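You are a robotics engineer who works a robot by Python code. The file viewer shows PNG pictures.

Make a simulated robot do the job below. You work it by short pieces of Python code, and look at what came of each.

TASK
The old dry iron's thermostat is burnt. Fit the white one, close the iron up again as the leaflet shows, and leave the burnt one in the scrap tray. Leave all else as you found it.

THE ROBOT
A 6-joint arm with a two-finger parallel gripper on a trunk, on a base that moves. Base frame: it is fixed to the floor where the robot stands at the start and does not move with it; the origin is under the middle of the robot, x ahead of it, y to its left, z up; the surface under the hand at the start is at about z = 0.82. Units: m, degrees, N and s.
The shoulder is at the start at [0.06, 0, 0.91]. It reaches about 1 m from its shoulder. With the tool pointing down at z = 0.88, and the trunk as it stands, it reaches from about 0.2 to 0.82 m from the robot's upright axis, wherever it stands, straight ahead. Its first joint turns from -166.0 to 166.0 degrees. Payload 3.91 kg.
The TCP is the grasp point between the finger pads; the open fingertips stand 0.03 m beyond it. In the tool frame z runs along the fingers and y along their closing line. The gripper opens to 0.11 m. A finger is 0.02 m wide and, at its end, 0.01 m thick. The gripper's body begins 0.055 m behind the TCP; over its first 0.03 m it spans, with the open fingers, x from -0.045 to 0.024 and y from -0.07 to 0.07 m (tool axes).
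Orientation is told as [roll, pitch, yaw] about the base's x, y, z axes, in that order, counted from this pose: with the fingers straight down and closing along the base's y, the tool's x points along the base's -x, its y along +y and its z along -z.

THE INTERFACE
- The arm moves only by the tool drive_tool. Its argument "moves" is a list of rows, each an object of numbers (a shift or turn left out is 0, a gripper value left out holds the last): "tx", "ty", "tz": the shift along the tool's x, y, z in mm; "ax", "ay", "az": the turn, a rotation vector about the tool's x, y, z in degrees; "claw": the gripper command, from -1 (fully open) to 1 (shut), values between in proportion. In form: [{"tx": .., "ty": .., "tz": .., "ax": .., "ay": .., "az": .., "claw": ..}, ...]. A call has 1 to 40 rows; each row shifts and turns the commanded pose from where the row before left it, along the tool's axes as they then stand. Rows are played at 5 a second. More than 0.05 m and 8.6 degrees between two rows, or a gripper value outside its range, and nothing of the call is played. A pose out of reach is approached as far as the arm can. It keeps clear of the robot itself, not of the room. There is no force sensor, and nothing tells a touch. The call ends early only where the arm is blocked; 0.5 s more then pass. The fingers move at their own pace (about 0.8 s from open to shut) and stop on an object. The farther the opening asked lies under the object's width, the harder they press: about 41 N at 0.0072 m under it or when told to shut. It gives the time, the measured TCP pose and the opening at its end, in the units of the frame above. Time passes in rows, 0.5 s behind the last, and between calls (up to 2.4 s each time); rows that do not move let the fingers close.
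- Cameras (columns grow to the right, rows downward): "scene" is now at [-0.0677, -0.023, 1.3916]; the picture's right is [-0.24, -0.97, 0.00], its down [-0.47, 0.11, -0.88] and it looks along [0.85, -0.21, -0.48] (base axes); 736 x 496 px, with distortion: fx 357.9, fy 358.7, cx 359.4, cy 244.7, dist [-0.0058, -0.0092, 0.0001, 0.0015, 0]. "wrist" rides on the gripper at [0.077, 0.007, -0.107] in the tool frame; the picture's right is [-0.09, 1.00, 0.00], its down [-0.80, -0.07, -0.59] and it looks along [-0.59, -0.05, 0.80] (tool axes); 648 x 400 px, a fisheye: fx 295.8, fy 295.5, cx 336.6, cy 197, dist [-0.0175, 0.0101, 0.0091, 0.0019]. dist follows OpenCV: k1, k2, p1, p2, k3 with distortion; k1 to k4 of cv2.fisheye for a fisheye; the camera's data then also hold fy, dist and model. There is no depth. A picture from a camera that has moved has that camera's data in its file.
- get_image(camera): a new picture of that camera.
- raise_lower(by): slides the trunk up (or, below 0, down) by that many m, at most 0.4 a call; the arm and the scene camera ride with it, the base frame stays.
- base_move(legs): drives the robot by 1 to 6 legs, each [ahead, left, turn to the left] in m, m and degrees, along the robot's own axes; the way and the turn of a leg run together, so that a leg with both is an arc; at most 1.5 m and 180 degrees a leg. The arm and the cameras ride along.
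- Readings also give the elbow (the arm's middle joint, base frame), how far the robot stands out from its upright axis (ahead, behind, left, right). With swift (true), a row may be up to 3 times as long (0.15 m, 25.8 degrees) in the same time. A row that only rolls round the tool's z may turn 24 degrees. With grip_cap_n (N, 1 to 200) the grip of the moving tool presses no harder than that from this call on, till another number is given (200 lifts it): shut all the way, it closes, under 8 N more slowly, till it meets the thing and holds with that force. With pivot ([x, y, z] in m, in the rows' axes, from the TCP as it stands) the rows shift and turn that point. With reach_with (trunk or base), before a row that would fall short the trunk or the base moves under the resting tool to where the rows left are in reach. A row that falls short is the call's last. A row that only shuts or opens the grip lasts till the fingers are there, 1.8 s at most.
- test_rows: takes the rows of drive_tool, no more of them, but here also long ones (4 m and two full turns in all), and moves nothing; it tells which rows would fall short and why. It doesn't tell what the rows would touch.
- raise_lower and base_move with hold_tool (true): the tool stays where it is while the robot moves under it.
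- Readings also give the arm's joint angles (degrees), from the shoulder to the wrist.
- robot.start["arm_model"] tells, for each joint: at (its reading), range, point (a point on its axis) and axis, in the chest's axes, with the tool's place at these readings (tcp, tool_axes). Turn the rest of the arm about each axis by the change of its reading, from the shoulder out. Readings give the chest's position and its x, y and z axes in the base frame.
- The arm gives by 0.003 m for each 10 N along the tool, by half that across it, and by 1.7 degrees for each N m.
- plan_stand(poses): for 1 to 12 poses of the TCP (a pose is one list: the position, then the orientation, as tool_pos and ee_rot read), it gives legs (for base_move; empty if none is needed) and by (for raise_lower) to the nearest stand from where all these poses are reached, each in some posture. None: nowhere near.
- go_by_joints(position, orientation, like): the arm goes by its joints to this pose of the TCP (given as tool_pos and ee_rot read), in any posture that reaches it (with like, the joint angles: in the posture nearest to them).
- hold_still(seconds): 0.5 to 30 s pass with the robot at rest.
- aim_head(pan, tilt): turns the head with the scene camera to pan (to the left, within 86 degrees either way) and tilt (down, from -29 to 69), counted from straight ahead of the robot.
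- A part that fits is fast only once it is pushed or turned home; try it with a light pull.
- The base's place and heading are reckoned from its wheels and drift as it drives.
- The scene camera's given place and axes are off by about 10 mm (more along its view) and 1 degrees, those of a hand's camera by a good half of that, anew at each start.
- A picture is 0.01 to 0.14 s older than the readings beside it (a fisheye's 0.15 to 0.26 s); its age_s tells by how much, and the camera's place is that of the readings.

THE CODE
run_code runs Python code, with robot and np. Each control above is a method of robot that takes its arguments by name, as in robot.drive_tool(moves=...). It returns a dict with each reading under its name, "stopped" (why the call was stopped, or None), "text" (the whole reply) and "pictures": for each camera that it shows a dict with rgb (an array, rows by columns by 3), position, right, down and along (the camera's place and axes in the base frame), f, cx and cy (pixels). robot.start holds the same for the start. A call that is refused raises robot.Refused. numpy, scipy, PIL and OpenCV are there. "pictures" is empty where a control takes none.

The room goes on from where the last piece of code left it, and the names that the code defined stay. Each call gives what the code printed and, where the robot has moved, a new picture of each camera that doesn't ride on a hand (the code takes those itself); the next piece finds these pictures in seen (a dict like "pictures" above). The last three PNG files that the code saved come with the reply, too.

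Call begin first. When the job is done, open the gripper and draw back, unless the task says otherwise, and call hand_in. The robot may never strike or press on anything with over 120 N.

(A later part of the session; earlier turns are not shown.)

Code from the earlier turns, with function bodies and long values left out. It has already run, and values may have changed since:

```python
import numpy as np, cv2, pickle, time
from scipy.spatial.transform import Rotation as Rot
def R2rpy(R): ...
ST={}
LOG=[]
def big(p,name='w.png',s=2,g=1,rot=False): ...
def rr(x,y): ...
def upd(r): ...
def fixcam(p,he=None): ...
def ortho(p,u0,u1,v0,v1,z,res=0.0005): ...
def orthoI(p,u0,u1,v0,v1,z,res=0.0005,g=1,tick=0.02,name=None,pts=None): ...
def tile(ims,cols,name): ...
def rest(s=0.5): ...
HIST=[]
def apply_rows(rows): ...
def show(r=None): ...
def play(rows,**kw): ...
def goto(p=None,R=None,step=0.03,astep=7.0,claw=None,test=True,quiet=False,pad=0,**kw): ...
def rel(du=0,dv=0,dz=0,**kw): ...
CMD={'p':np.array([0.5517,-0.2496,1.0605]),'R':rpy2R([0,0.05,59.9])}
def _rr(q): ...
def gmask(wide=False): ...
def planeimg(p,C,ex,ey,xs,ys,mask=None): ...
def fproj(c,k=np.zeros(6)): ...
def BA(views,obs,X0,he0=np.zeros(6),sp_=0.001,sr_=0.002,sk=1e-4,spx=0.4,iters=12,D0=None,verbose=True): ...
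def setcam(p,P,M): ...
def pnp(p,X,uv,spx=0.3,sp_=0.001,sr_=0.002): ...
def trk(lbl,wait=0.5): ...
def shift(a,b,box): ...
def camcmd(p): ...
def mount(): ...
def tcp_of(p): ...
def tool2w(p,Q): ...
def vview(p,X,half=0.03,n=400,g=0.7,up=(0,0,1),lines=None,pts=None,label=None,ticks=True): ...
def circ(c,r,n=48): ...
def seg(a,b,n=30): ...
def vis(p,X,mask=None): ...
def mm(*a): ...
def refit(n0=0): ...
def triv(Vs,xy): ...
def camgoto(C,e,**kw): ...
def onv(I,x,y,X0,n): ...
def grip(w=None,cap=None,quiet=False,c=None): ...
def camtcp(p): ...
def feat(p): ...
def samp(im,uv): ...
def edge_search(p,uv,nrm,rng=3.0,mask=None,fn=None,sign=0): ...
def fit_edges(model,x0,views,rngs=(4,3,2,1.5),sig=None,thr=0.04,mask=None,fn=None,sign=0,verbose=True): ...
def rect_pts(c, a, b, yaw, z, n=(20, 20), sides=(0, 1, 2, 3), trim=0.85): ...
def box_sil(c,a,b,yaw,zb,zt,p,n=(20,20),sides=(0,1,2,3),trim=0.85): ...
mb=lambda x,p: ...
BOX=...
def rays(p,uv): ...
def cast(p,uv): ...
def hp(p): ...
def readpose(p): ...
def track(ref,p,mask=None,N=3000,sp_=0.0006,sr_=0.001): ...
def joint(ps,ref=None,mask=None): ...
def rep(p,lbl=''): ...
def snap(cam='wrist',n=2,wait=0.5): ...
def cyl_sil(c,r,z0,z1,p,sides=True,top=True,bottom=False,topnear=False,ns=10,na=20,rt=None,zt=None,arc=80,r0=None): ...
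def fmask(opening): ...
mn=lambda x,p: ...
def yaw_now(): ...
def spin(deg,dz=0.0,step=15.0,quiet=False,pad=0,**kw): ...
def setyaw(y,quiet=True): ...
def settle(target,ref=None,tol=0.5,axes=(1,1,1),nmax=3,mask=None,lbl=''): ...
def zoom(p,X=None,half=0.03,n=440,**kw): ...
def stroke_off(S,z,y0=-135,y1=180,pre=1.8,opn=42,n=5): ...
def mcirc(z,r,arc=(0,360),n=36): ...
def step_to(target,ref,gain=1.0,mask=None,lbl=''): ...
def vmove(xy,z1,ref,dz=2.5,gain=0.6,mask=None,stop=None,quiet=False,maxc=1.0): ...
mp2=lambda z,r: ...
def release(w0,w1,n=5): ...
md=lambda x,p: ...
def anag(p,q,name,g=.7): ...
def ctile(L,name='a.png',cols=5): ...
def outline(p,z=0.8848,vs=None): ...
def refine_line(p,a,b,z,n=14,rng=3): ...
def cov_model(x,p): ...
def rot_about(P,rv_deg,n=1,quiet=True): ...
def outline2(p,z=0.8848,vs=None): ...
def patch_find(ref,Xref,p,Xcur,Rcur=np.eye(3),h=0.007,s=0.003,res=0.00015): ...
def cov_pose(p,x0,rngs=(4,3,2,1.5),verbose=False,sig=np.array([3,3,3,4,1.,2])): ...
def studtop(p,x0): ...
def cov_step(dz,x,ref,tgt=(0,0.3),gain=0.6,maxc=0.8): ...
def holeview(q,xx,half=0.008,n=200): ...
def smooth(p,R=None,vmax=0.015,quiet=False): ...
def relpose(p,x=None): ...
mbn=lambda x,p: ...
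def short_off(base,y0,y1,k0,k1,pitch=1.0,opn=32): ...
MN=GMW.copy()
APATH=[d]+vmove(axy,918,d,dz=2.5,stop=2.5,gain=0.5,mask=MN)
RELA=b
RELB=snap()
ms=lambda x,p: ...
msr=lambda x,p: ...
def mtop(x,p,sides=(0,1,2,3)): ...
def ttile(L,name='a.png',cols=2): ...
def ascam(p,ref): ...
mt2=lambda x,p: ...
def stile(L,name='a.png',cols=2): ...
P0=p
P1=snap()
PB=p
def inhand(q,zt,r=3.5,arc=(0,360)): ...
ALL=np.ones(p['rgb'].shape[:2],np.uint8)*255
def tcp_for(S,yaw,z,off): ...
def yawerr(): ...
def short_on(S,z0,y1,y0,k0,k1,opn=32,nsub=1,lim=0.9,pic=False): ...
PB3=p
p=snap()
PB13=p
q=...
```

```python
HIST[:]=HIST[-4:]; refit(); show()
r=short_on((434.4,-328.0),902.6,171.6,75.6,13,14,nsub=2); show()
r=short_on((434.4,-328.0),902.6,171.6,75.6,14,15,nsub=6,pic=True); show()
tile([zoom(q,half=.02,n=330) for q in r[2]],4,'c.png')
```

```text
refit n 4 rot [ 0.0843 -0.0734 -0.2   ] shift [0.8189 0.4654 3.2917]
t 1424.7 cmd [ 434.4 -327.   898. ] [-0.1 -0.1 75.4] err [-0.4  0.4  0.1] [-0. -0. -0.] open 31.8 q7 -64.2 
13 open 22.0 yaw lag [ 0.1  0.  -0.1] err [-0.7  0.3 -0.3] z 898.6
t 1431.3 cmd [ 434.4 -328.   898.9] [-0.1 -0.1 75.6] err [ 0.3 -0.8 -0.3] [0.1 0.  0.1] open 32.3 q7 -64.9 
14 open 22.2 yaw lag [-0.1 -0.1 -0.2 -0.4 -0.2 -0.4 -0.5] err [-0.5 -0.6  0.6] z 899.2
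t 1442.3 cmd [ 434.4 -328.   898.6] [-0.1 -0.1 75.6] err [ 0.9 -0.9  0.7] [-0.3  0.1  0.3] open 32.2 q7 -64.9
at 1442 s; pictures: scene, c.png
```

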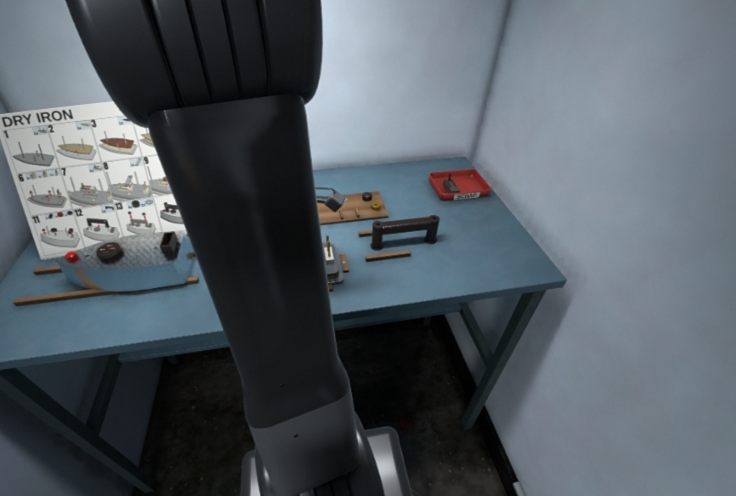

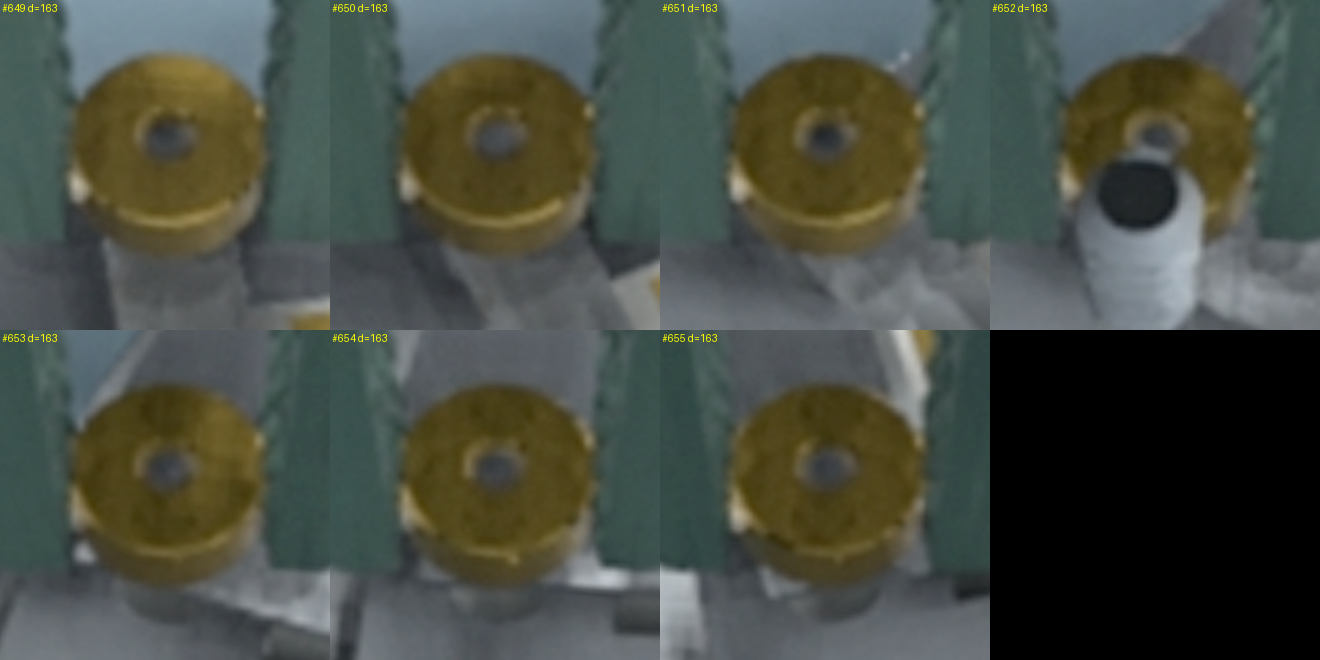

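```python
r=short_on((434.4,-328.0),902.6,171.6,75.6,15,16,nsub=12,pic=True,lim=1.0); show()
print(r[:2])
tile([zoom(q,half=.015,n=260) for q in r[2]],5,'c.png')
```

```text
15 open 21.9 yaw lag [-0.3 -0.5 -0.5 -0.2 -0.7 -0.5 -0.6 -0.4 -0.7 -0.5 -1. ] err [ 0.5 -0.9  1.3] z 899.7
t 1455.9 cmd [ 434.4 -328.   898.4] [-0.1 -0.1 91.6] err [ 0.5 -0.9  1.3] [0.2 0.3 1. ] open 22.1 q7 -82.0 
(True, 15)
at 1456 s; pictures: scene, c.png
```

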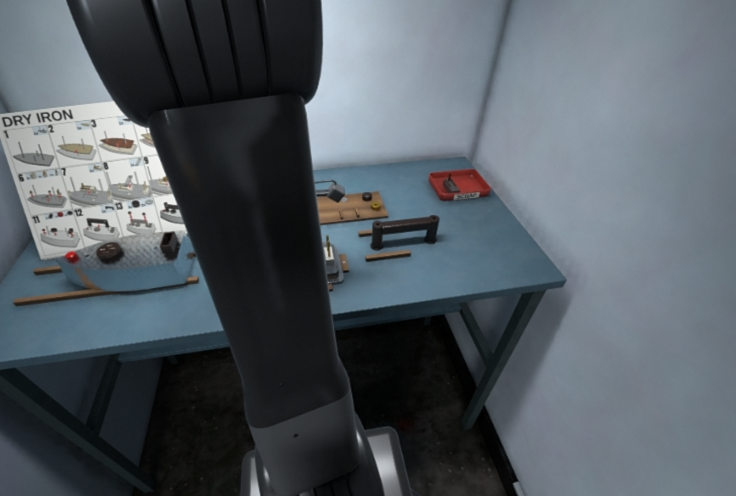

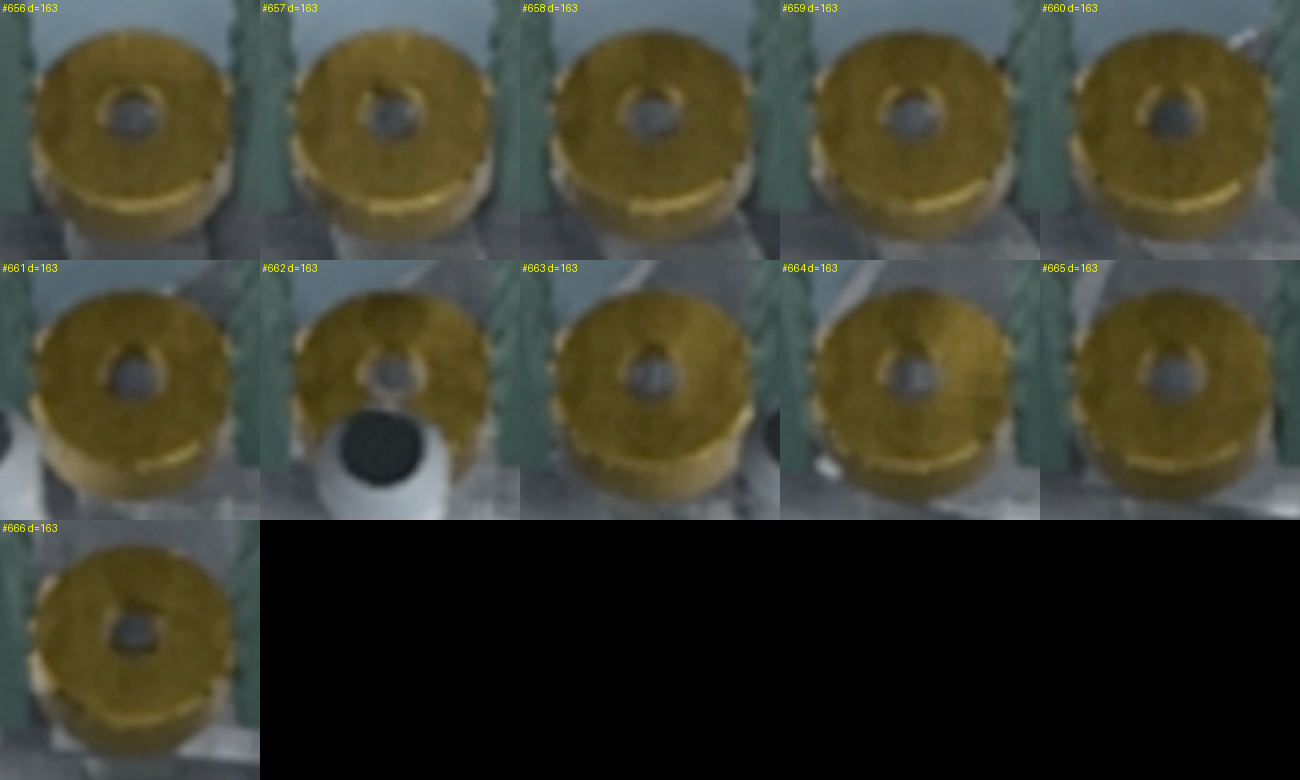

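```python
q0=r[2][-1]
spin(-5,step=5,quiet=True,pad=1); print(yawerr()); q1=snap(n=1); track(q0,q1,MN); rep(q0); rep(q1)
spin(1.0,quiet=True,pad=1); print(yawerr())
grip(32,quiet=True); q2=snap(); track(q0,q2,MN); rep(q2)
tile([zoom(q,half=.015,n=400) for q in [r[2][-2],q0,q1]]+[vview(q,mm(462,-370,850),half=.06,n=400) for q in [r[2][-2],q1,q2]],3,'c.png')
big(q2,'w.png',rot=True,g=.7)
```

```text
-0.6999722783865187
 cmd [ 434.4 -328.   898.4] true [ 434.91 -329.57  900.37] d [ 0.51 -1.57  1.99] rot [ 0.2  -0.3  92.58] vs read [0. 0. 0.] sd [0. 0. 0.] open 22.1
 cmd [ 434.4 -328.   898.4] true [ 434.89 -329.43  900.25] d [ 0.49 -1.43  1.87] rot [ 0.01 -0.2  87.18] vs read [ 0.8 -0.1  0.5] sd [0.09 0.18 0.06] open 22.3
0.2000776972627542
 cmd [ 434.4 -328.   898.4] true [ 435.43 -329.17  899.86] d [ 1.03 -1.17  1.48] rot [ 0.01 -0.17 87.49] vs read [ 1.   0.4 -0.3] sd [0.09 0.16 0.05] open 32.2
at 1459 s; pictures: scene, c.png, w.png
```

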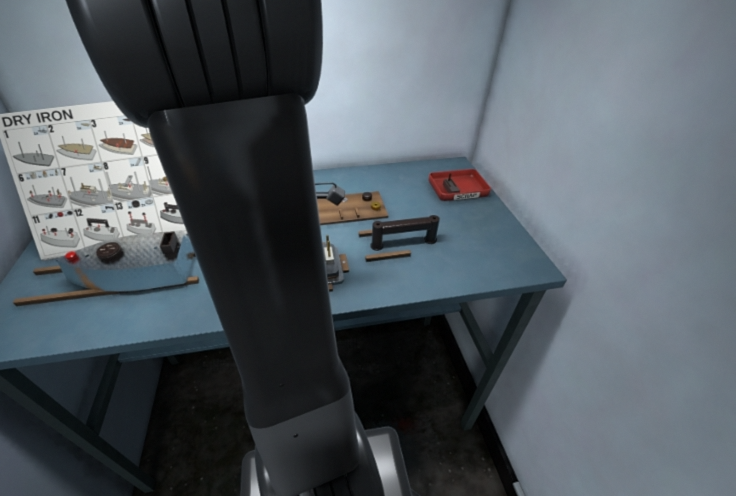

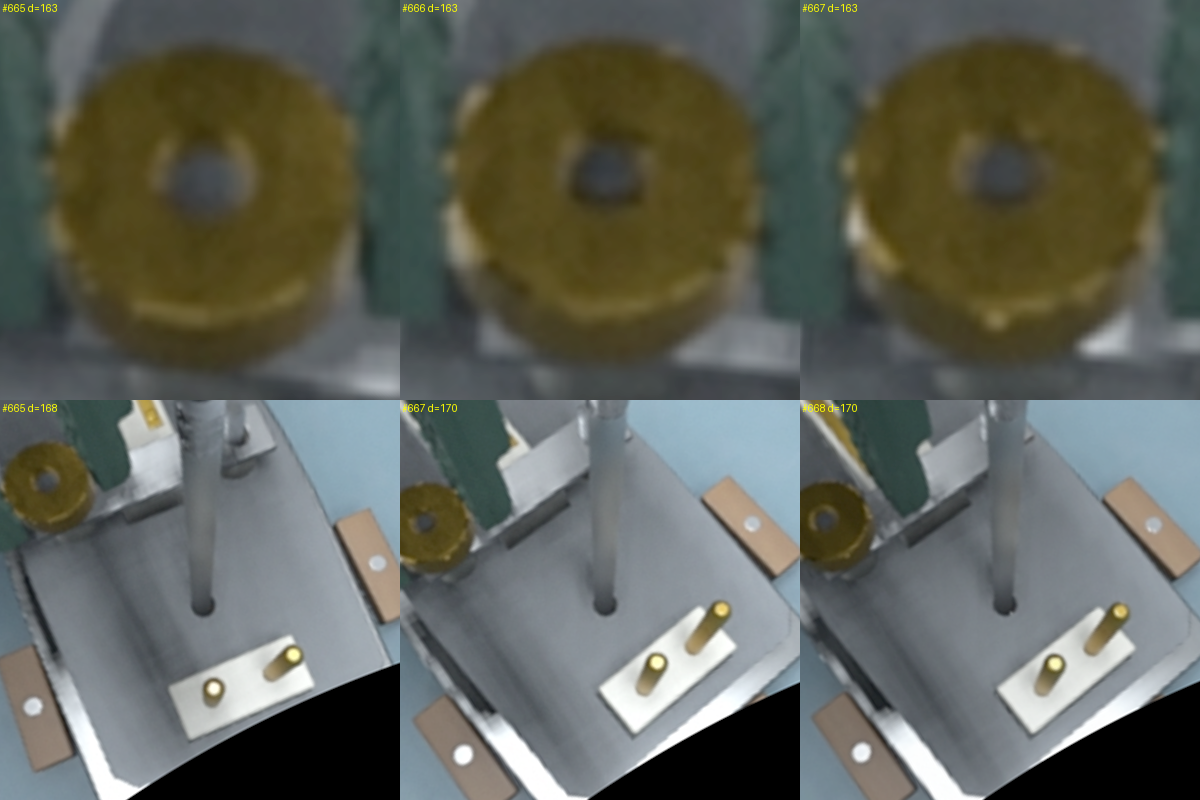

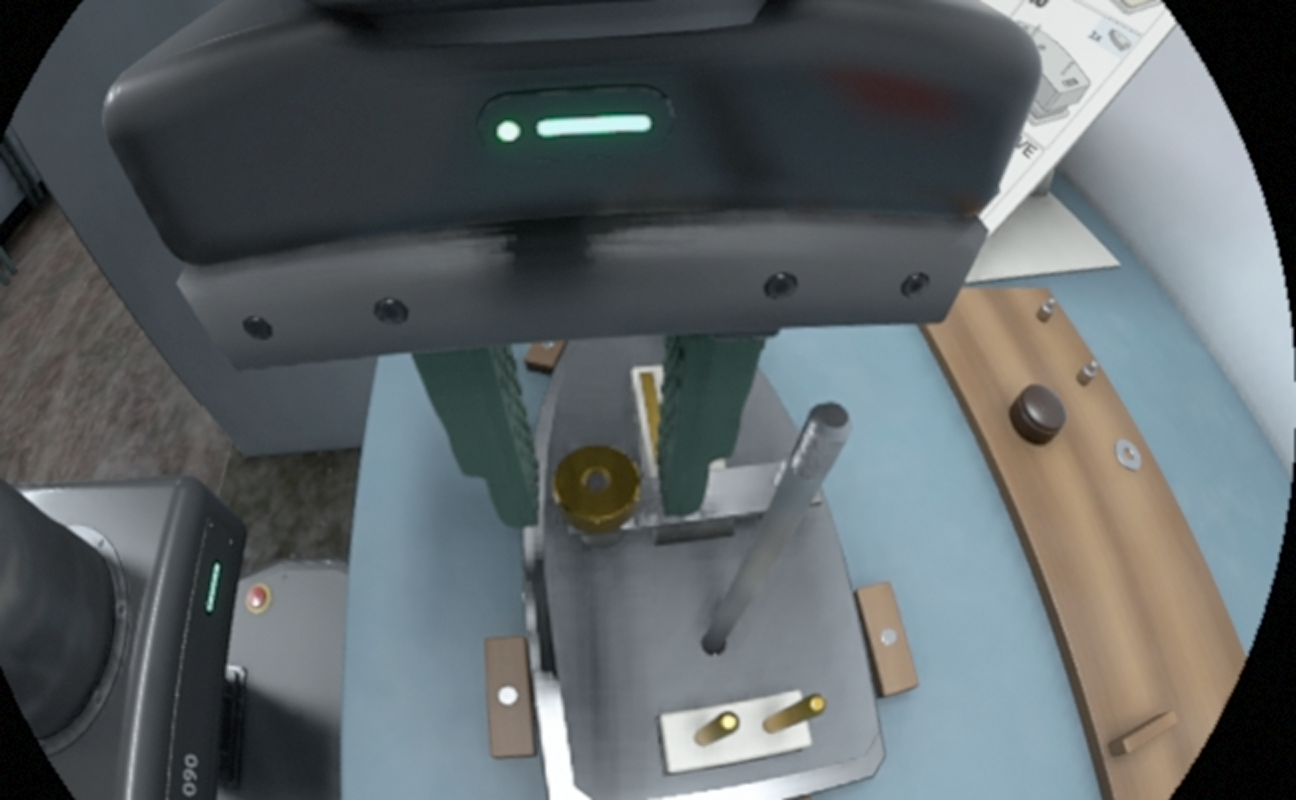

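```python
BT=q2
for q in LOG[425:445]:
    if q.get('cam')=='wrist':
        T,R=tcp_of(q); print(q['id'],np.round(T*1000,1),np.round(R2rpy(R),1),round(q['open']*1000,1))
```

```text
425 [ 632.7 -539.   868.8] [ 0.1 -0.  90.2] 22.2
426 [ 631.8 -538.1  866.8] [ 0.   0.  90.2] 22.2
427 [ 631.6 -538.4  865.8] [ 0.1  0.  90.2] 22.2
428 [ 631.7 -537.7  864.8] [ 0.1 -0.  90.2] 22.2
429 [ 632.4 -538.   864.1] [ 0.  -0.  90.2] 22.2
430 [ 632.3 -538.   864.1] [-0.1 -0.  90.2] 22.2
431 [ 632.5 -538.1  864.1] [ 0.  -0.  90.2] 22.2
432 [ 633.1 -537.4  862.4] [-0.2 -0.2 90.3] 36.1
433 [ 631.4 -538.3  887.9] [-0.2 -0.2 90.2] 36.1
434 [ 436.3 -328.8  913.5] [ -0.1  -0.  123.6] 36.1
435 [ 436.  -328.5  898.3] [ -0.   -0.1 123.6] 36.1
436 [ 434.9 -328.9  897.6] [ -0.1  -0.1 123.6] 36.1
437 [ 434.4 -328.6  898.2] [ -0.1  -0.1 123.6] 36.1
438 [ 435.2 -327.5  897.9] [ -0.   -0.1 123.6] 36.1
439 [ 434.8 -328.1  898.1] [  0.    0.2 171.8] 36.1
440 [ 434.5 -328.4  898.3] [ 0.2  0.1 75.6] 36.1
441 [ 434.7 -328.   898.2] [  0.1  -0.  171.9] 22.0
442 [ 434.7 -327.9  898.3] [  0.1  -0.  171.8] 22.0
443 [ 433.8 -328.6  898. ] [ -0.1  -0.3 172.1] 22.0
444 [ 433.8 -328.5  898.1] [ -0.1  -0.3 171.9] 22.0
at 1459 s; pictures: none, as the robot has not moved
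```

```python
old=LOG[440]
grip(36,quiet=True); setyaw(75.6); rel(dz=-1.3,quiet=True)
q=snap(n=3); track(old,q,MN); rep(q); rep(old)
X=mm(434.7,-328,872)
a=vview(old,X,half=.022,n=600); b=vview(q,X,half=.022,n=600)
tile([a,b],2,'c.png')
for pp in (old,q):
    y=fit_edges(mcirc(0,11.5,arc=(130,230)),[434.7,-328,11.7,875.5],[pp],sig=[1,.01,.01,3],mask=ALL)
    y=fit_edges(mcirc(0,2.2),[434.7,-328,2.2,873.5],[pp],rngs=(2,1.5,1),sig=[1,1,.3,.01],mask=ALL)
```

```text
cmd [ 434.4 -328.   897.1] true [ 434.42 -329.74  898.49] d [ 0.02 -1.74  1.41] rot [ 0.14 -0.08 75.77] vs read [-0.3 -0.4 -0.4] sd [0.05 0.06 0.03] open 36.4
 cmd [ 433.9 -327.5  898.4] true [ 434.51 -328.38  898.34] d [ 0.58 -0.86 -0.05] rot [ 0.15  0.06 75.63] vs read [0. 0. 0.] sd [0. 0. 0.] open 36.1
fit [ 434.66 -328.     11.7   872.61] sd [0.13 0.01 0.01 0.11] n/med [(36, 0.12)]
fit [ 435.51 -328.47    2.44  873.5 ] sd [0.17 0.2  0.14 0.01] n/med [(12, 0.05)]
fit [ 434.12 -328.     11.7   871.75] sd [0.13 0.01 0.01 0.11] n/med [(36, 0.12)]
fit [ 434.91 -327.58    3.11  873.5 ] sd [0.1  0.15 0.09 0.01] n/med [(24, 0.19)]
at 1461 s; pictures: scene, c.png
```

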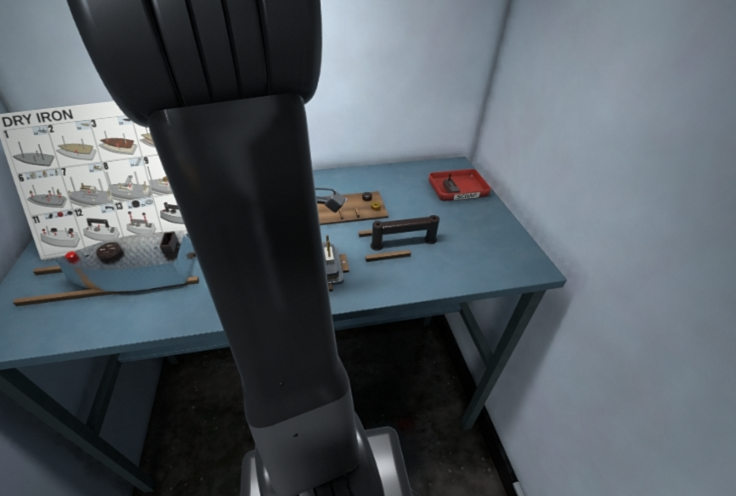

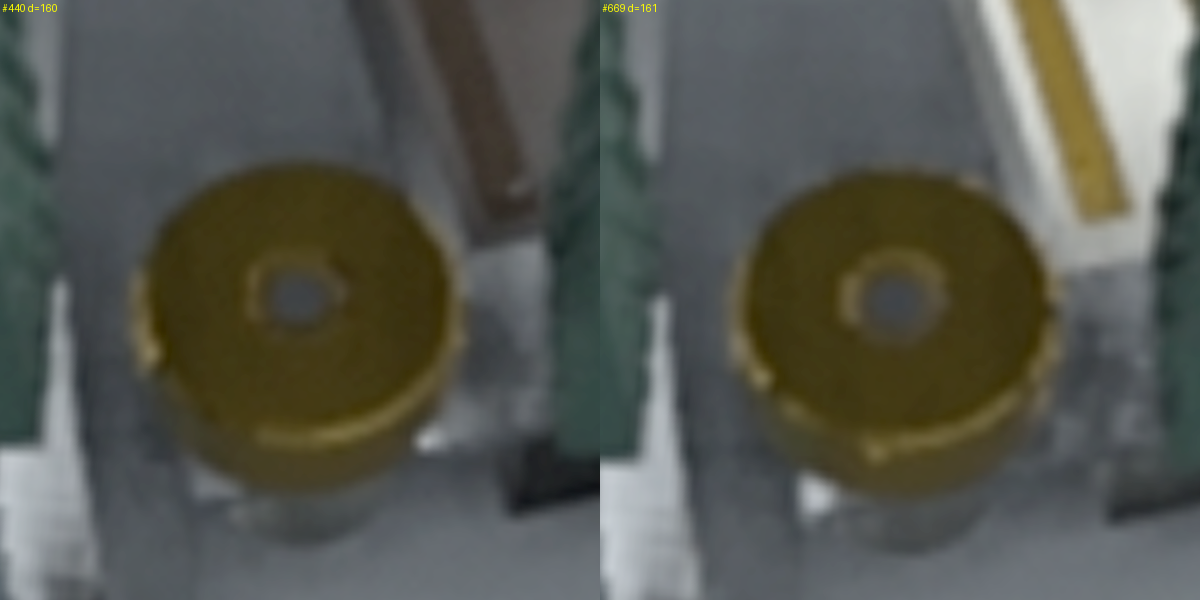

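```python
setyaw(90); smooth(mm(434.4,-328,1015),vmax=0.02,quiet=True)
goto(mm(631.5,-537.5,1015),(0,0,90),quiet=True)
goto(mm(631.5,-537.5,905),quiet=True); A0=snap(); track(RELA,A0); rep(A0)
goto(mm(631.5,-537.5,884),quiet=True,step=.01); A1=snap(); track(RELA,A1); rep(A1)
x=fit_edges(mcirc(839.5,3.5),[632.3,-538,3.5,839.5],[A0,A1,RELA],rngs=(3,2,1.5,1),sig=[3,3,1,2],mask=ALL)
xA=fit_edges(mcirc(839.5,3.5),[632.3,-538,3.5,839.6],[A0,A1,RELA],rngs=(3,2,1.5,1),sig=[3,3,1,.01],mask=ALL)
big(A1,'w.png',rot=True,g=.7)
```

```text
cmd [ 631.5 -537.5  905. ] true [ 631.25 -537.69  906.86] d [-0.25 -0.19  1.86] rot [ 0.23 -0.18 90.19] vs read [-0.3  0.7  0.1] sd [0.08 0.15 0.11] open 36.4
 cmd [ 631.5 -537.5  884. ] true [ 630.89 -537.51  886.1 ] d [-0.61 -0.01  2.1 ] rot [ 0.2  -0.15 90.18] vs read [-0.7  0.3 -0.3] sd [0.05 0.1  0.07] open 36.4
fit [ 632.81 -537.66    3.56  841.5 ] sd [0.05 0.64 0.04 1.34] n/med [(36, 0.13), (36, 0.12), (36, 0.12)]
fit [ 632.82 -536.75    3.6   839.6 ] sd [0.05 0.05 0.03 0.01] n/med [(36, 0.12), (36, 0.12), (36, 0.13)]
at 1470 s; pictures: scene, w.png
```

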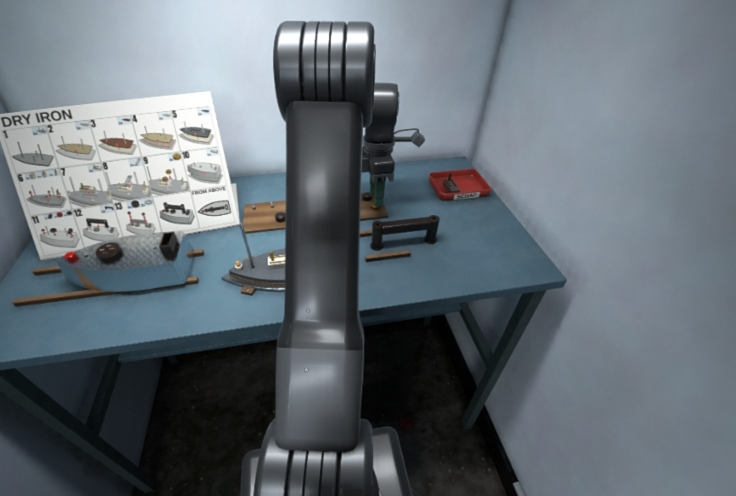

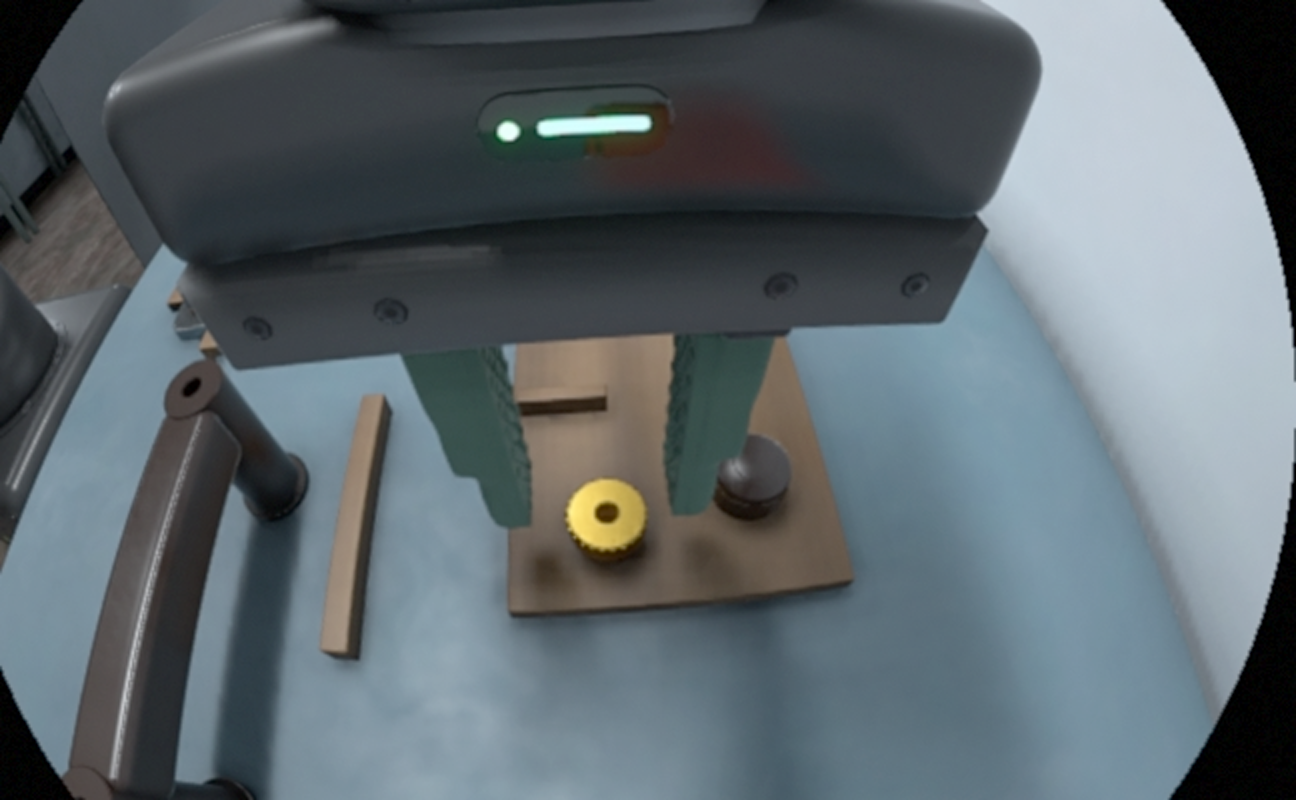

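```python
A2=step_to(mm(632.6,-537.3,872),RELA)
A3=step_to(mm(632.6,-537.3,864.5),RELA)
xA=fit_edges(mcirc(839.5,3.5),[632.8,-537.3,3.5,840.5],[A0,A1,RELA,A2,A3],rngs=(3,2,1.5,1),sig=[3,3,1,3],mask=ALL)
xB=fit_edges(mcirc(839.5,3.5),[632.4,-611.8,3.5,834],[P0,P1,RELB,PB],rngs=(3,2,1.5,1),sig=[3,3,1,3],mask=ALL)
tile([zoom(A3,half=.02),zoom(PB,half=.02)],2,'c.png')
```

```text
cmd [ 633.2 -537.3  869.9] true [ 633.04 -537.11  872.34] d [-0.17  0.18  2.45] rot [ 0.12 -0.14 90.17] vs read [-0.6  1.6  0.4] sd [0.11 0.13 0.1 ] open 36.4
 cmd [ 632.8 -537.5  862.1] true [ 633.1  -536.19  864.51] d [0.33 1.29 2.46] rot [ 0.08 -0.03 90.2 ] vs read [-0.2  0.3 -0.5] sd [0.13 0.13 0.12] open 36.4
fit [ 632.75 -538.05    3.56  842.31] sd [0.03 0.4  0.03 0.79] n/med [(36, 0.13), (36, 0.01), (36, 0.06), (36, 0.12), (36, 0.12)]
fit [ 632.68 -611.41    3.57  832.87] sd [0.04 0.48 0.04 0.93] n/med [(36, 0.26), (36, 0.62), (36, 0.13), (36, 0.12)]
at 1473 s; pictures: scene, c.png
```

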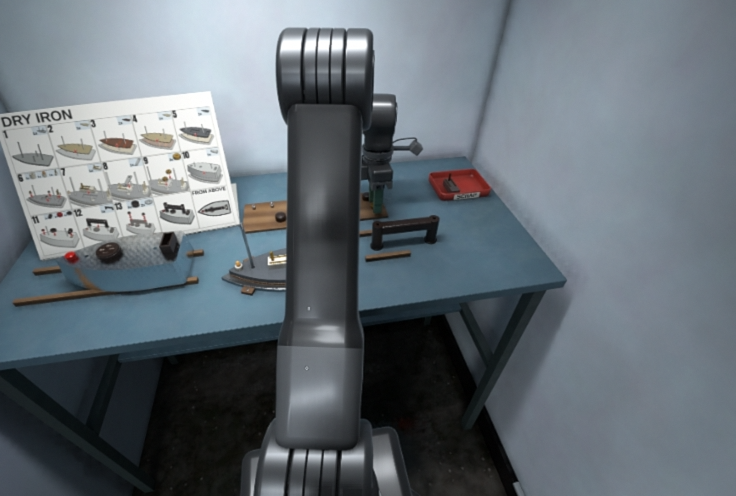

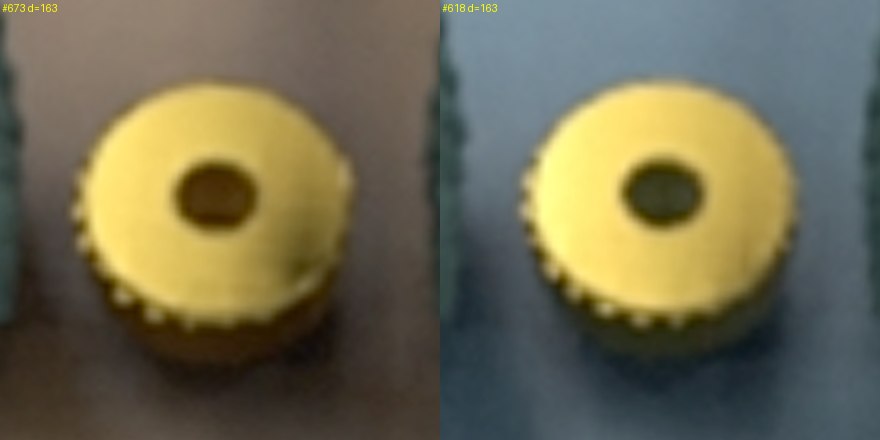

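```python
p=step_to(mm(632.4,-538.0,864.3),RELA)
if abs(tcp_of(p)[0][1]*1000+538)>0.5: p=step_to(mm(632.4,-538.0,864.3),RELA)
grip(25,quiet=True); grip(0); a=snap(); track(RELA,a,MN); rep(a,'gripped')
rel(dz=12,step=0.004); b=snap(); track(RELA,b,MN); rep(b,'lifted')
NA0=b; print(inhand(b,22.8)); print(inhand(APATH[-1],22.3)); print(inhand(LOG[425],22.3))
tile([zoom(p,half=.02),zoom(a,half=.02),zoom(b,half=.02),zoom(LOG[425],half=.02)],2,'c.png')
```

```text
cmd [ 632.1 -539.3  861.8] true [ 631.63 -538.23  863.65] d [-0.45  1.05  1.81] rot [ 0.11 -0.09 90.18] vs read [-0.2  0.9 -0.3] sd [0.13 0.13 0.12] open 36.4
t 1475.1 cmd [ 632.1 -539.3  861.8] [ 0.  0. 90.] err [0.9 0.5 1. ] [0.3 0.4 0.2] open 21.9 q7 -103.4 
gripped cmd [ 632.1 -539.3  861.8] true [ 631.5  -537.91  862.61] d [-0.57  1.37  0.77] rot [ 0.22 -0.25 90.19] vs read [-0.8  1.   0.2] sd [0.12 0.12 0.1 ] open 21.9
t 1476.7 cmd [ 632.1 -539.3  873.8] [ 0.  0. 90.] err [-0.7  0.   1.4] [0.3 0.4 0.2] open 21.9 q7 -103.4 
lifted cmd [ 632.1 -539.3  873.8] true [ 631.34 -538.33  875.47] d [-0.73  0.95  1.63] rot [ 0.26 -0.28 90.18] vs read [-0.3  1.6  0.3] sd [0.07 0.12 0.08] open 21.9
fit [ 631.58 -536.39    3.63  852.67] sd [0.07 0.07 0.05 0.01] n/med [(36, 0.1)]
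[-1.8297 -0.3536 22.8072]
fit [ 492.12 -328.46    3.84  907.89] sd [0.07 0.1  0.06 0.01] n/med [(30, 0.11)]
[-0.2016 -0.3254 22.3004]
fit [ 633.05 -538.98    3.62  846.54] sd [0.07 0.07 0.05 0.01] n/med [(36, 0.11)]
[-0.0174 -0.3505 22.2996]
at 1477 s; pictures: scene, c.png
```

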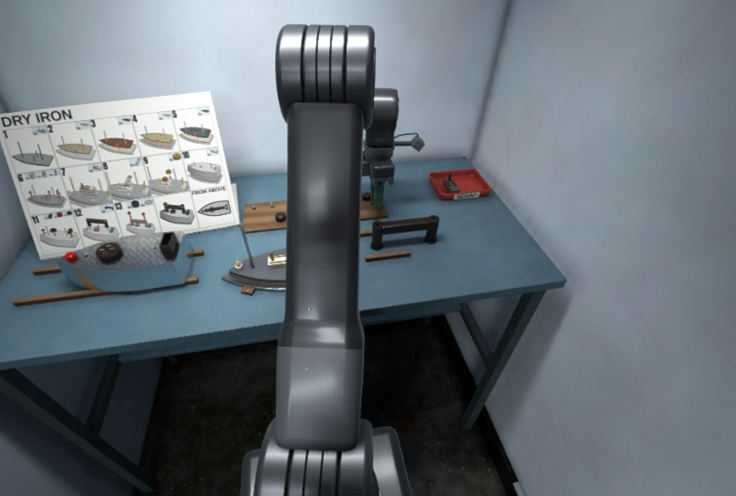

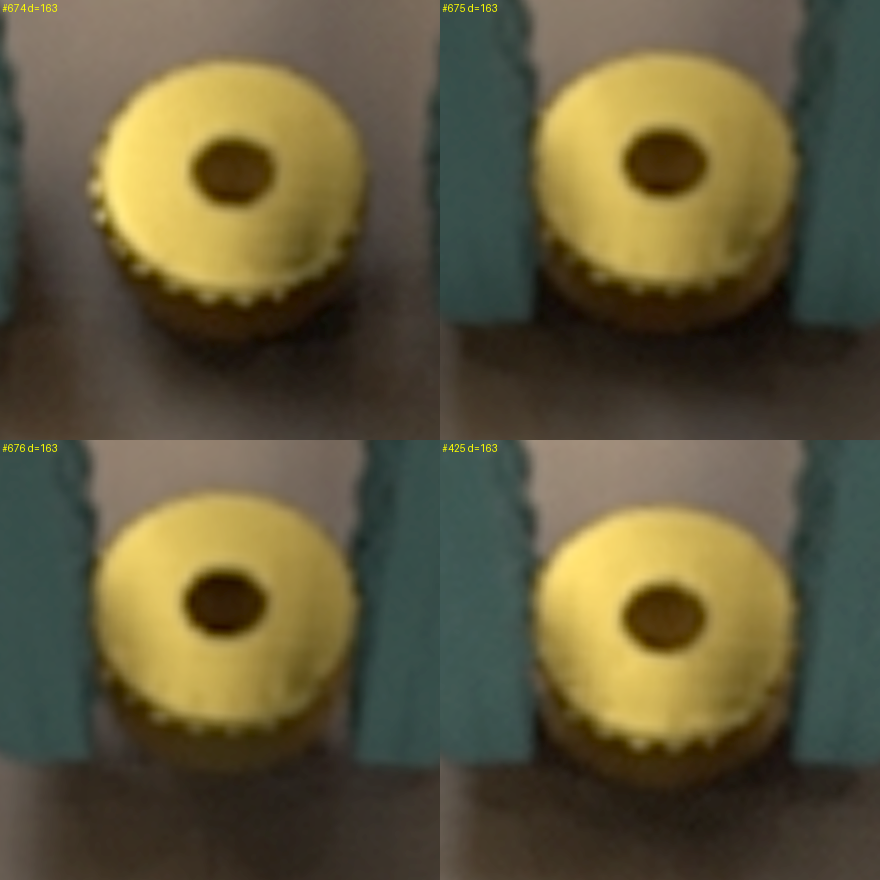

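```python
del BOX['bnA']
smooth(mm(632,-539,1015),vmax=0.03,quiet=True)
smooth(mm(490.3,-329.3,1015),vmax=0.04,quiet=True)
setyaw(104)
smooth(mm(490.3,-329.3,975),vmax=0.015)
VA=[]
p=snap(); track(APATH[-1],p,MN); rep(p); VA.append(p)
smooth(mm(490.3,-329.3,945),vmax=0.008,quiet=True); p=snap(); track(APATH[-1],p,MN); rep(p); VA.append(p)
smooth(mm(490.3,-329.3,929),vmax=0.006,quiet=True); p=snap(); track(APATH[-1],p,MN); rep(p); VA.append(p)
SA=mm(490.7,-329,873.5)
tile([vview(q,SA,half=.012,n=330) for q in VA+[APATH[-1]]]+[vview(q,mm(462.4,-370.3,850),half=.02,n=330) for q in VA+[APATH[-1]]],4,'c.png')
big(p,'w.png',rot=True,g=.7)
```

```text
t 1484.4 cmd [ 490.3 -329.3  975. ] [  0.  -0. 104.] err [0.9 1.1 3. ] [0.  0.3 0. ] open 21.9 q7 -94.3 
 cmd [ 490.3 -329.3  975. ] true [ 489.78 -328.16  977.47] d [-0.52  1.14  2.47] rot [  0.19  -0.05 103.82] vs read [-1.3  0.5 -0.3] sd [0.15 0.16 0.1 ] open 21.9
 cmd [ 490.3 -329.3  945. ] true [ 488.94 -328.64  945.79] d [-1.36  0.66  0.79] rot [  0.15  -0.05 103.79] vs read [-1.2  0.6  0. ] sd [0.08 0.08 0.04] open 21.9
 cmd [ 490.3 -329.3  929. ] true [ 488.95 -328.85  930.08] d [-1.35  0.45  1.08] rot [  0.2   -0.07 103.82] vs read [-1.2  0.1  0.4] sd [0.05 0.05 0.02] open 21.9
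at 1489 s; pictures: scene, c.png, w.png
```

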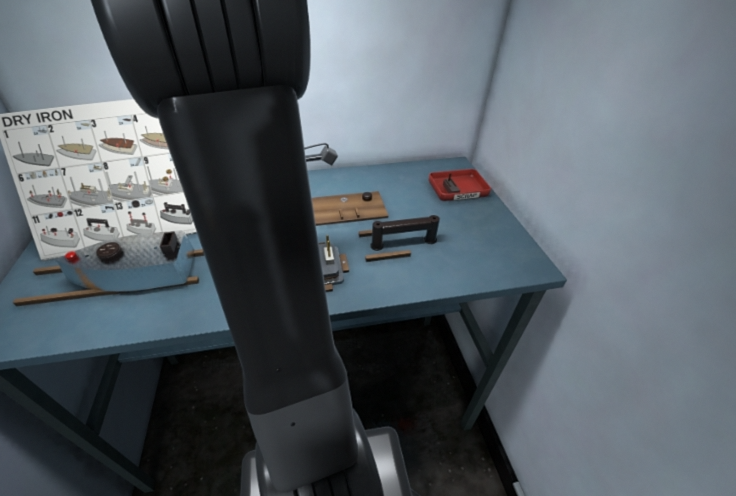

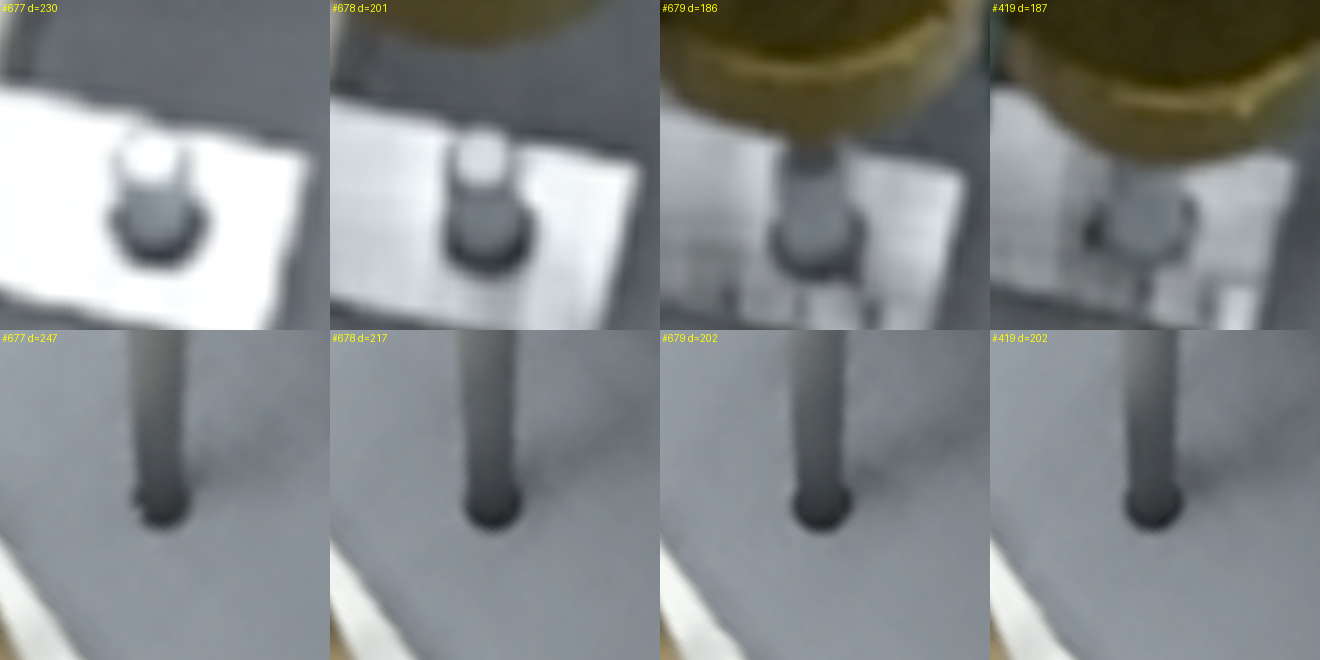

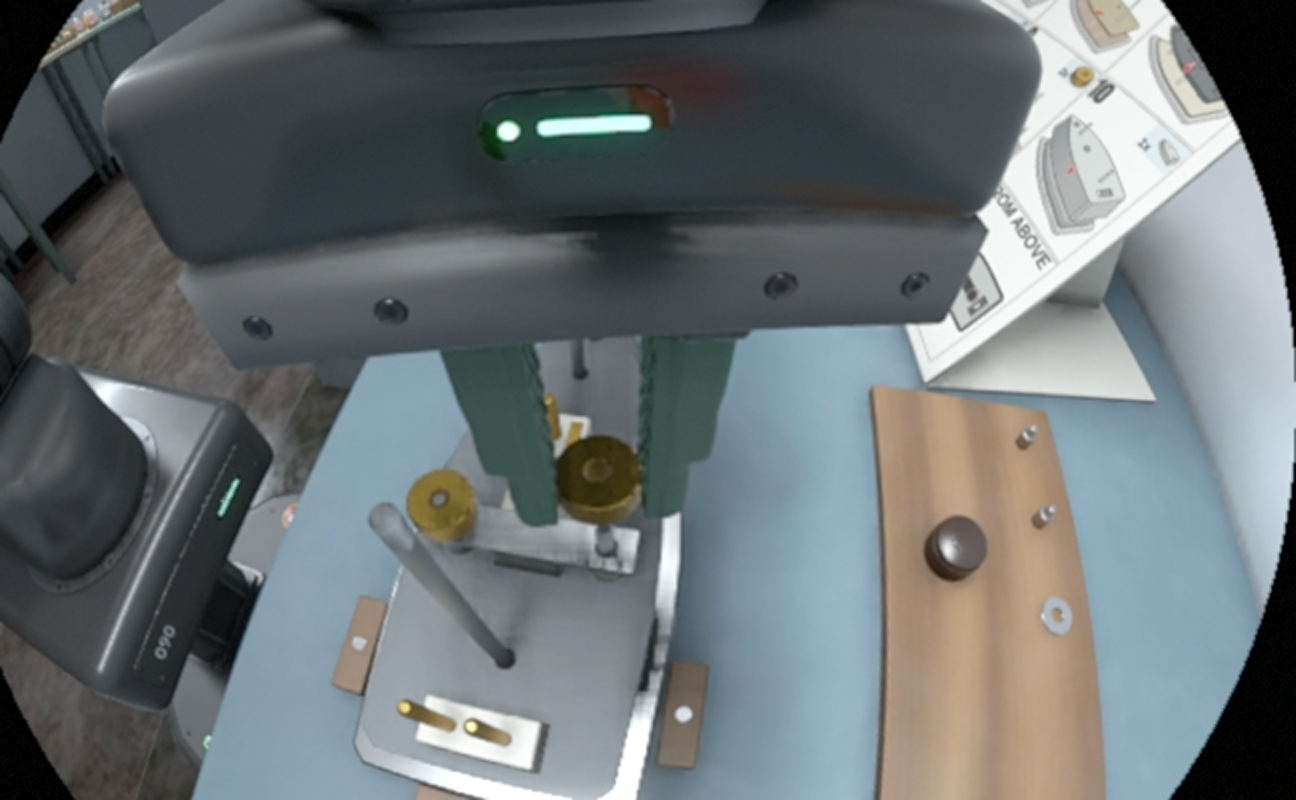

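```python
REFA=p
ps=vmove((489.7,-329.45),913,REFA,dz=4,mask=MN)
ps2=vmove((489.7,-329.45),896.5,REFA,dz=1.4,mask=MN,stop=1.8,gain=.4)
tile([zoom(q,half=.02,n=330) for q in [ps[-1]]+ps2[-7:]],4,'c.png')
```

```text
cmd z 925.6 true [ 490.01 -329.82  926.71] d [-0.7 -0.2  1.1] lag 0.0 rot [  0.2  -0.1 103.8] open 21.9
cmd z 922.2 true [ 489.5  -328.61  923.69] d [-1.1  0.8  1.5] lag 0.4 rot [  0.3  -0.1 103.8] open 21.9
cmd z 918.8 true [ 490.13 -329.66  920.17] d [-0.5  0.3  1.4] lag 0.3 rot [  0.3  -0.1 103.9] open 21.9
cmd z 915.3 true [ 489.91 -329.21  916.63] d [-0.5  0.6  1.3] lag 0.2 rot [  0.2  -0.1 103.9] open 21.9
cmd z 911.9 true [ 490.61 -329.88  913.46] d [0.3 0.1 1.5] lag 0.5 rot [  0.3  -0.1 103.9] open 21.9
cmd z 910.6 true [ 489.45 -329.37  911.86] d [-0.5  0.4  1.2] lag -0.3 rot [  0.3  -0.1 103.9] open 21.9
cmd z 909.3 true [ 489.03 -330.07  911.18] d [-1.  -0.3  1.9] lag 0.3 rot [  0.3  -0.1 103.9] open 21.9
cmd z 908.0 true [ 488.6  -330.78  909.51] d [-1.7 -1.2  1.5] lag -0.0 rot [  0.3  -0.1 103.9] open 21.9
cmd z 906.7 true [ 489.57 -329.71  908.86] d [-1.2 -0.7  2.2] lag 0.6 rot [  0.3  -0.1 103.9] open 21.9
cmd z 905.4 true [ 490.28 -329.66  908.  ] d [-0.5 -0.7  2.6] lag 1.1 rot [  0.3  -0.1 103.9] open 21.9
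cmd z 904.1 true [ 489.87 -330.33  906.26] d [-0.7 -1.5  2.2] lag 0.6 rot [  0.3  -0.2 103.9] open 21.9
cmd z 902.8 true [ 489.63 -330.02  904.61] d [-0.9 -1.5  1.8] lag 0.3 rot [  0.3  -0.2 103.9] open 21.9
cmd z 901.5 true [ 489.84 -329.47  903.26] d [-0.7 -1.2  1.8] lag 0.2 rot [  0.3  -0.  103.9] open 21.9
cmd z 900.2 true [ 489.86 -329.62  901.59] d [-0.6 -1.4  1.4] lag -0.1 rot [  0.4   0.  103.9] open 21.9
cmd z 898.9 true [ 489.89 -329.76  900.32] d [-0.5 -1.6  1.5] lag -0.1 rot [  0.4   0.  103.9] open 22.1
cmd z 897.6 true [ 489.84 -329.75  900.29] d [-0.5 -1.7  2.7] lag 1.2 rot [  0.4  -0.  103.9] open 22.1
cmd z 896.3 true [ 489.87 -329.8   900.31] d [-0.4 -1.9  4. ] lag 2.5 rot [  0.4  -0.  104. ] open 22.1
lag: stop
at 1506 s; pictures: scene, c.png
```

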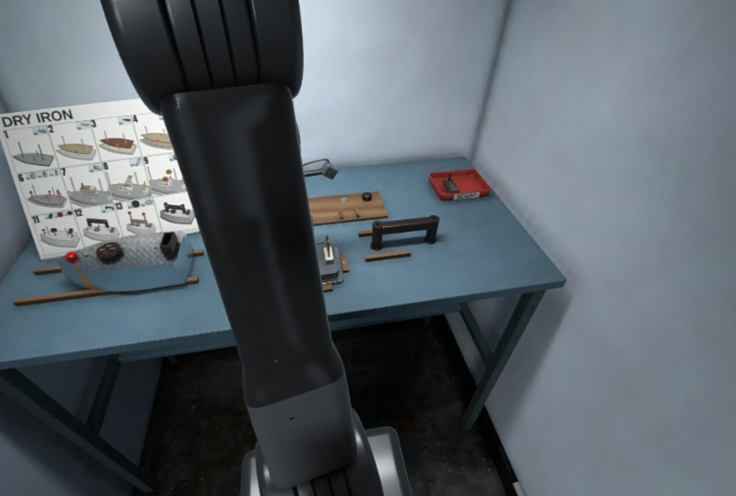

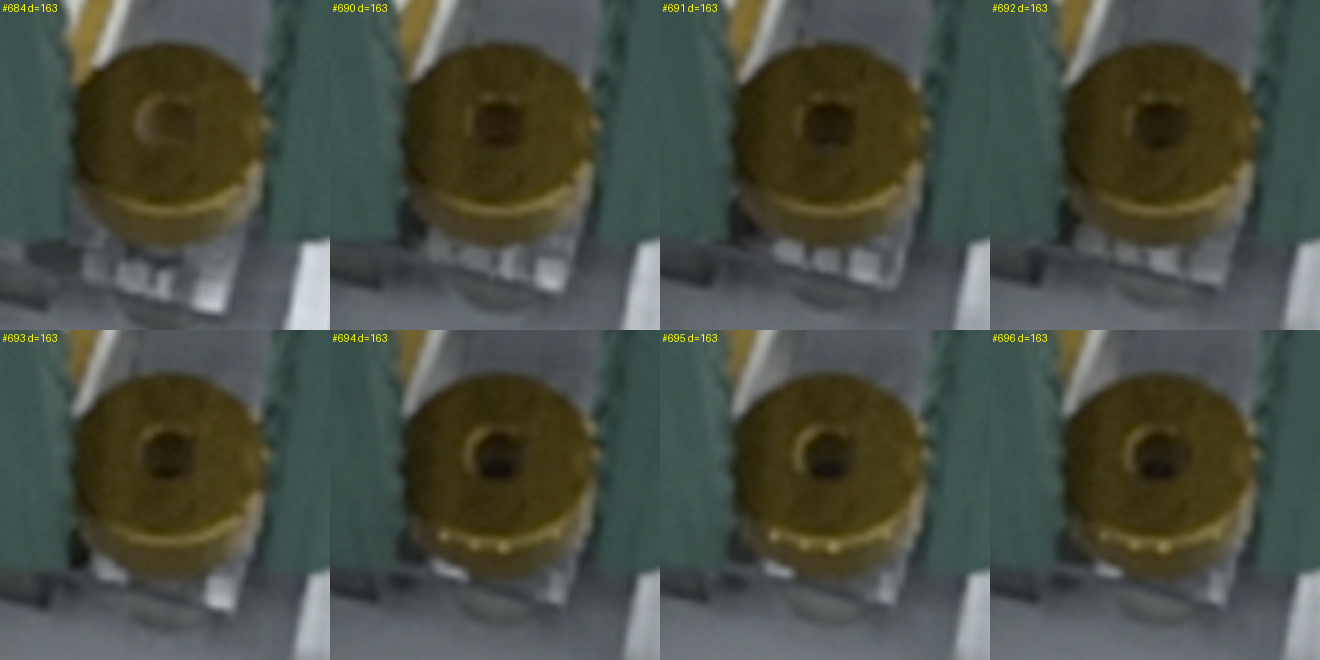

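```python
SAc=np.array([490.5,-328.9]); off=np.array([-0.7,-0.35,0])
goto(tcp_for(SAc,104,897.4,off),quiet=True); p=snap(n=1); track(REFA,p,MN); rep(p,'eased')
for y in [80,56,32,8]:
    goto(tcp_for(SAc,y,897.4-(104-y)/360,off),(0,0,y),quiet=True); show()
c=snap(n=1); rel(dz=4.0,quiet=True); d=snap(n=1); track(c,d,MN); print('follows',(tcp_of(d)[0]-tcp_of(c)[0])*1000); rep(c); rep(d)
rel(dz=-2.3,quiet=True)
tile([zoom(q,half=.02,n=330) for q in [p,c,d]],3,'c.png'); big(d,'w.png',rot=True,g=.7)
```

```text
eased cmd [ 490.3 -329.7  897.4] true [ 489.88 -329.86  900.31] d [-0.45 -0.2   2.91] rot [  0.39  -0.16 103.99] vs read [-0.9  0.5 -0.1] sd [0.08 0.09 0.04] open 22.1
t 1507.8 cmd [ 490.  -329.5  897.3] [-0.  0. 80.] err [ 1.  -0.3  3.1] [ 0.1 -0.1 -0. ] open 22.1 q7 -70.5 
t 1509.0 cmd [ 489.8 -329.3  897.3] [-0.  0. 56.] err [-0.3 -0.6  3.4] [-0.1 -0.3  0.1] open 22.1 q7 -46.3 
t 1510.1 cmd [ 489.7 -329.   897.2] [ 0.  0. 32.] err [-0.4 -0.6  3.4] [-0.1 -0.3  0.3] open 22.1 q7 -22.5 
t 1511.2 cmd [ 489.8 -328.7  897.1] [0. 0. 8.] err [-0.8  0.6  1. ] [-0.3  0.1  0.1] open 22.1 q7 1.9 
follows [ 0.0626 -0.0721 -0.0504]
 cmd [ 489.8 -328.7  897.1] true [ 488.58 -327.82  898.65] d [-1.18  0.83  1.52] rot [-0.24  0.14  8.07] vs read [0. 0. 0.] sd [0. 0. 0.] open 22.1
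 cmd [ 489.8 -328.7  901.1] true [ 488.64 -327.9   898.6 ] d [-1.12  0.76 -2.53] rot [-0.2   0.25  8.1 ] vs read [0.2 0.1 0.2] sd [0.04 0.04 0.06] open 22.1
at 1513 s; pictures: scene, c.png, w.png
```

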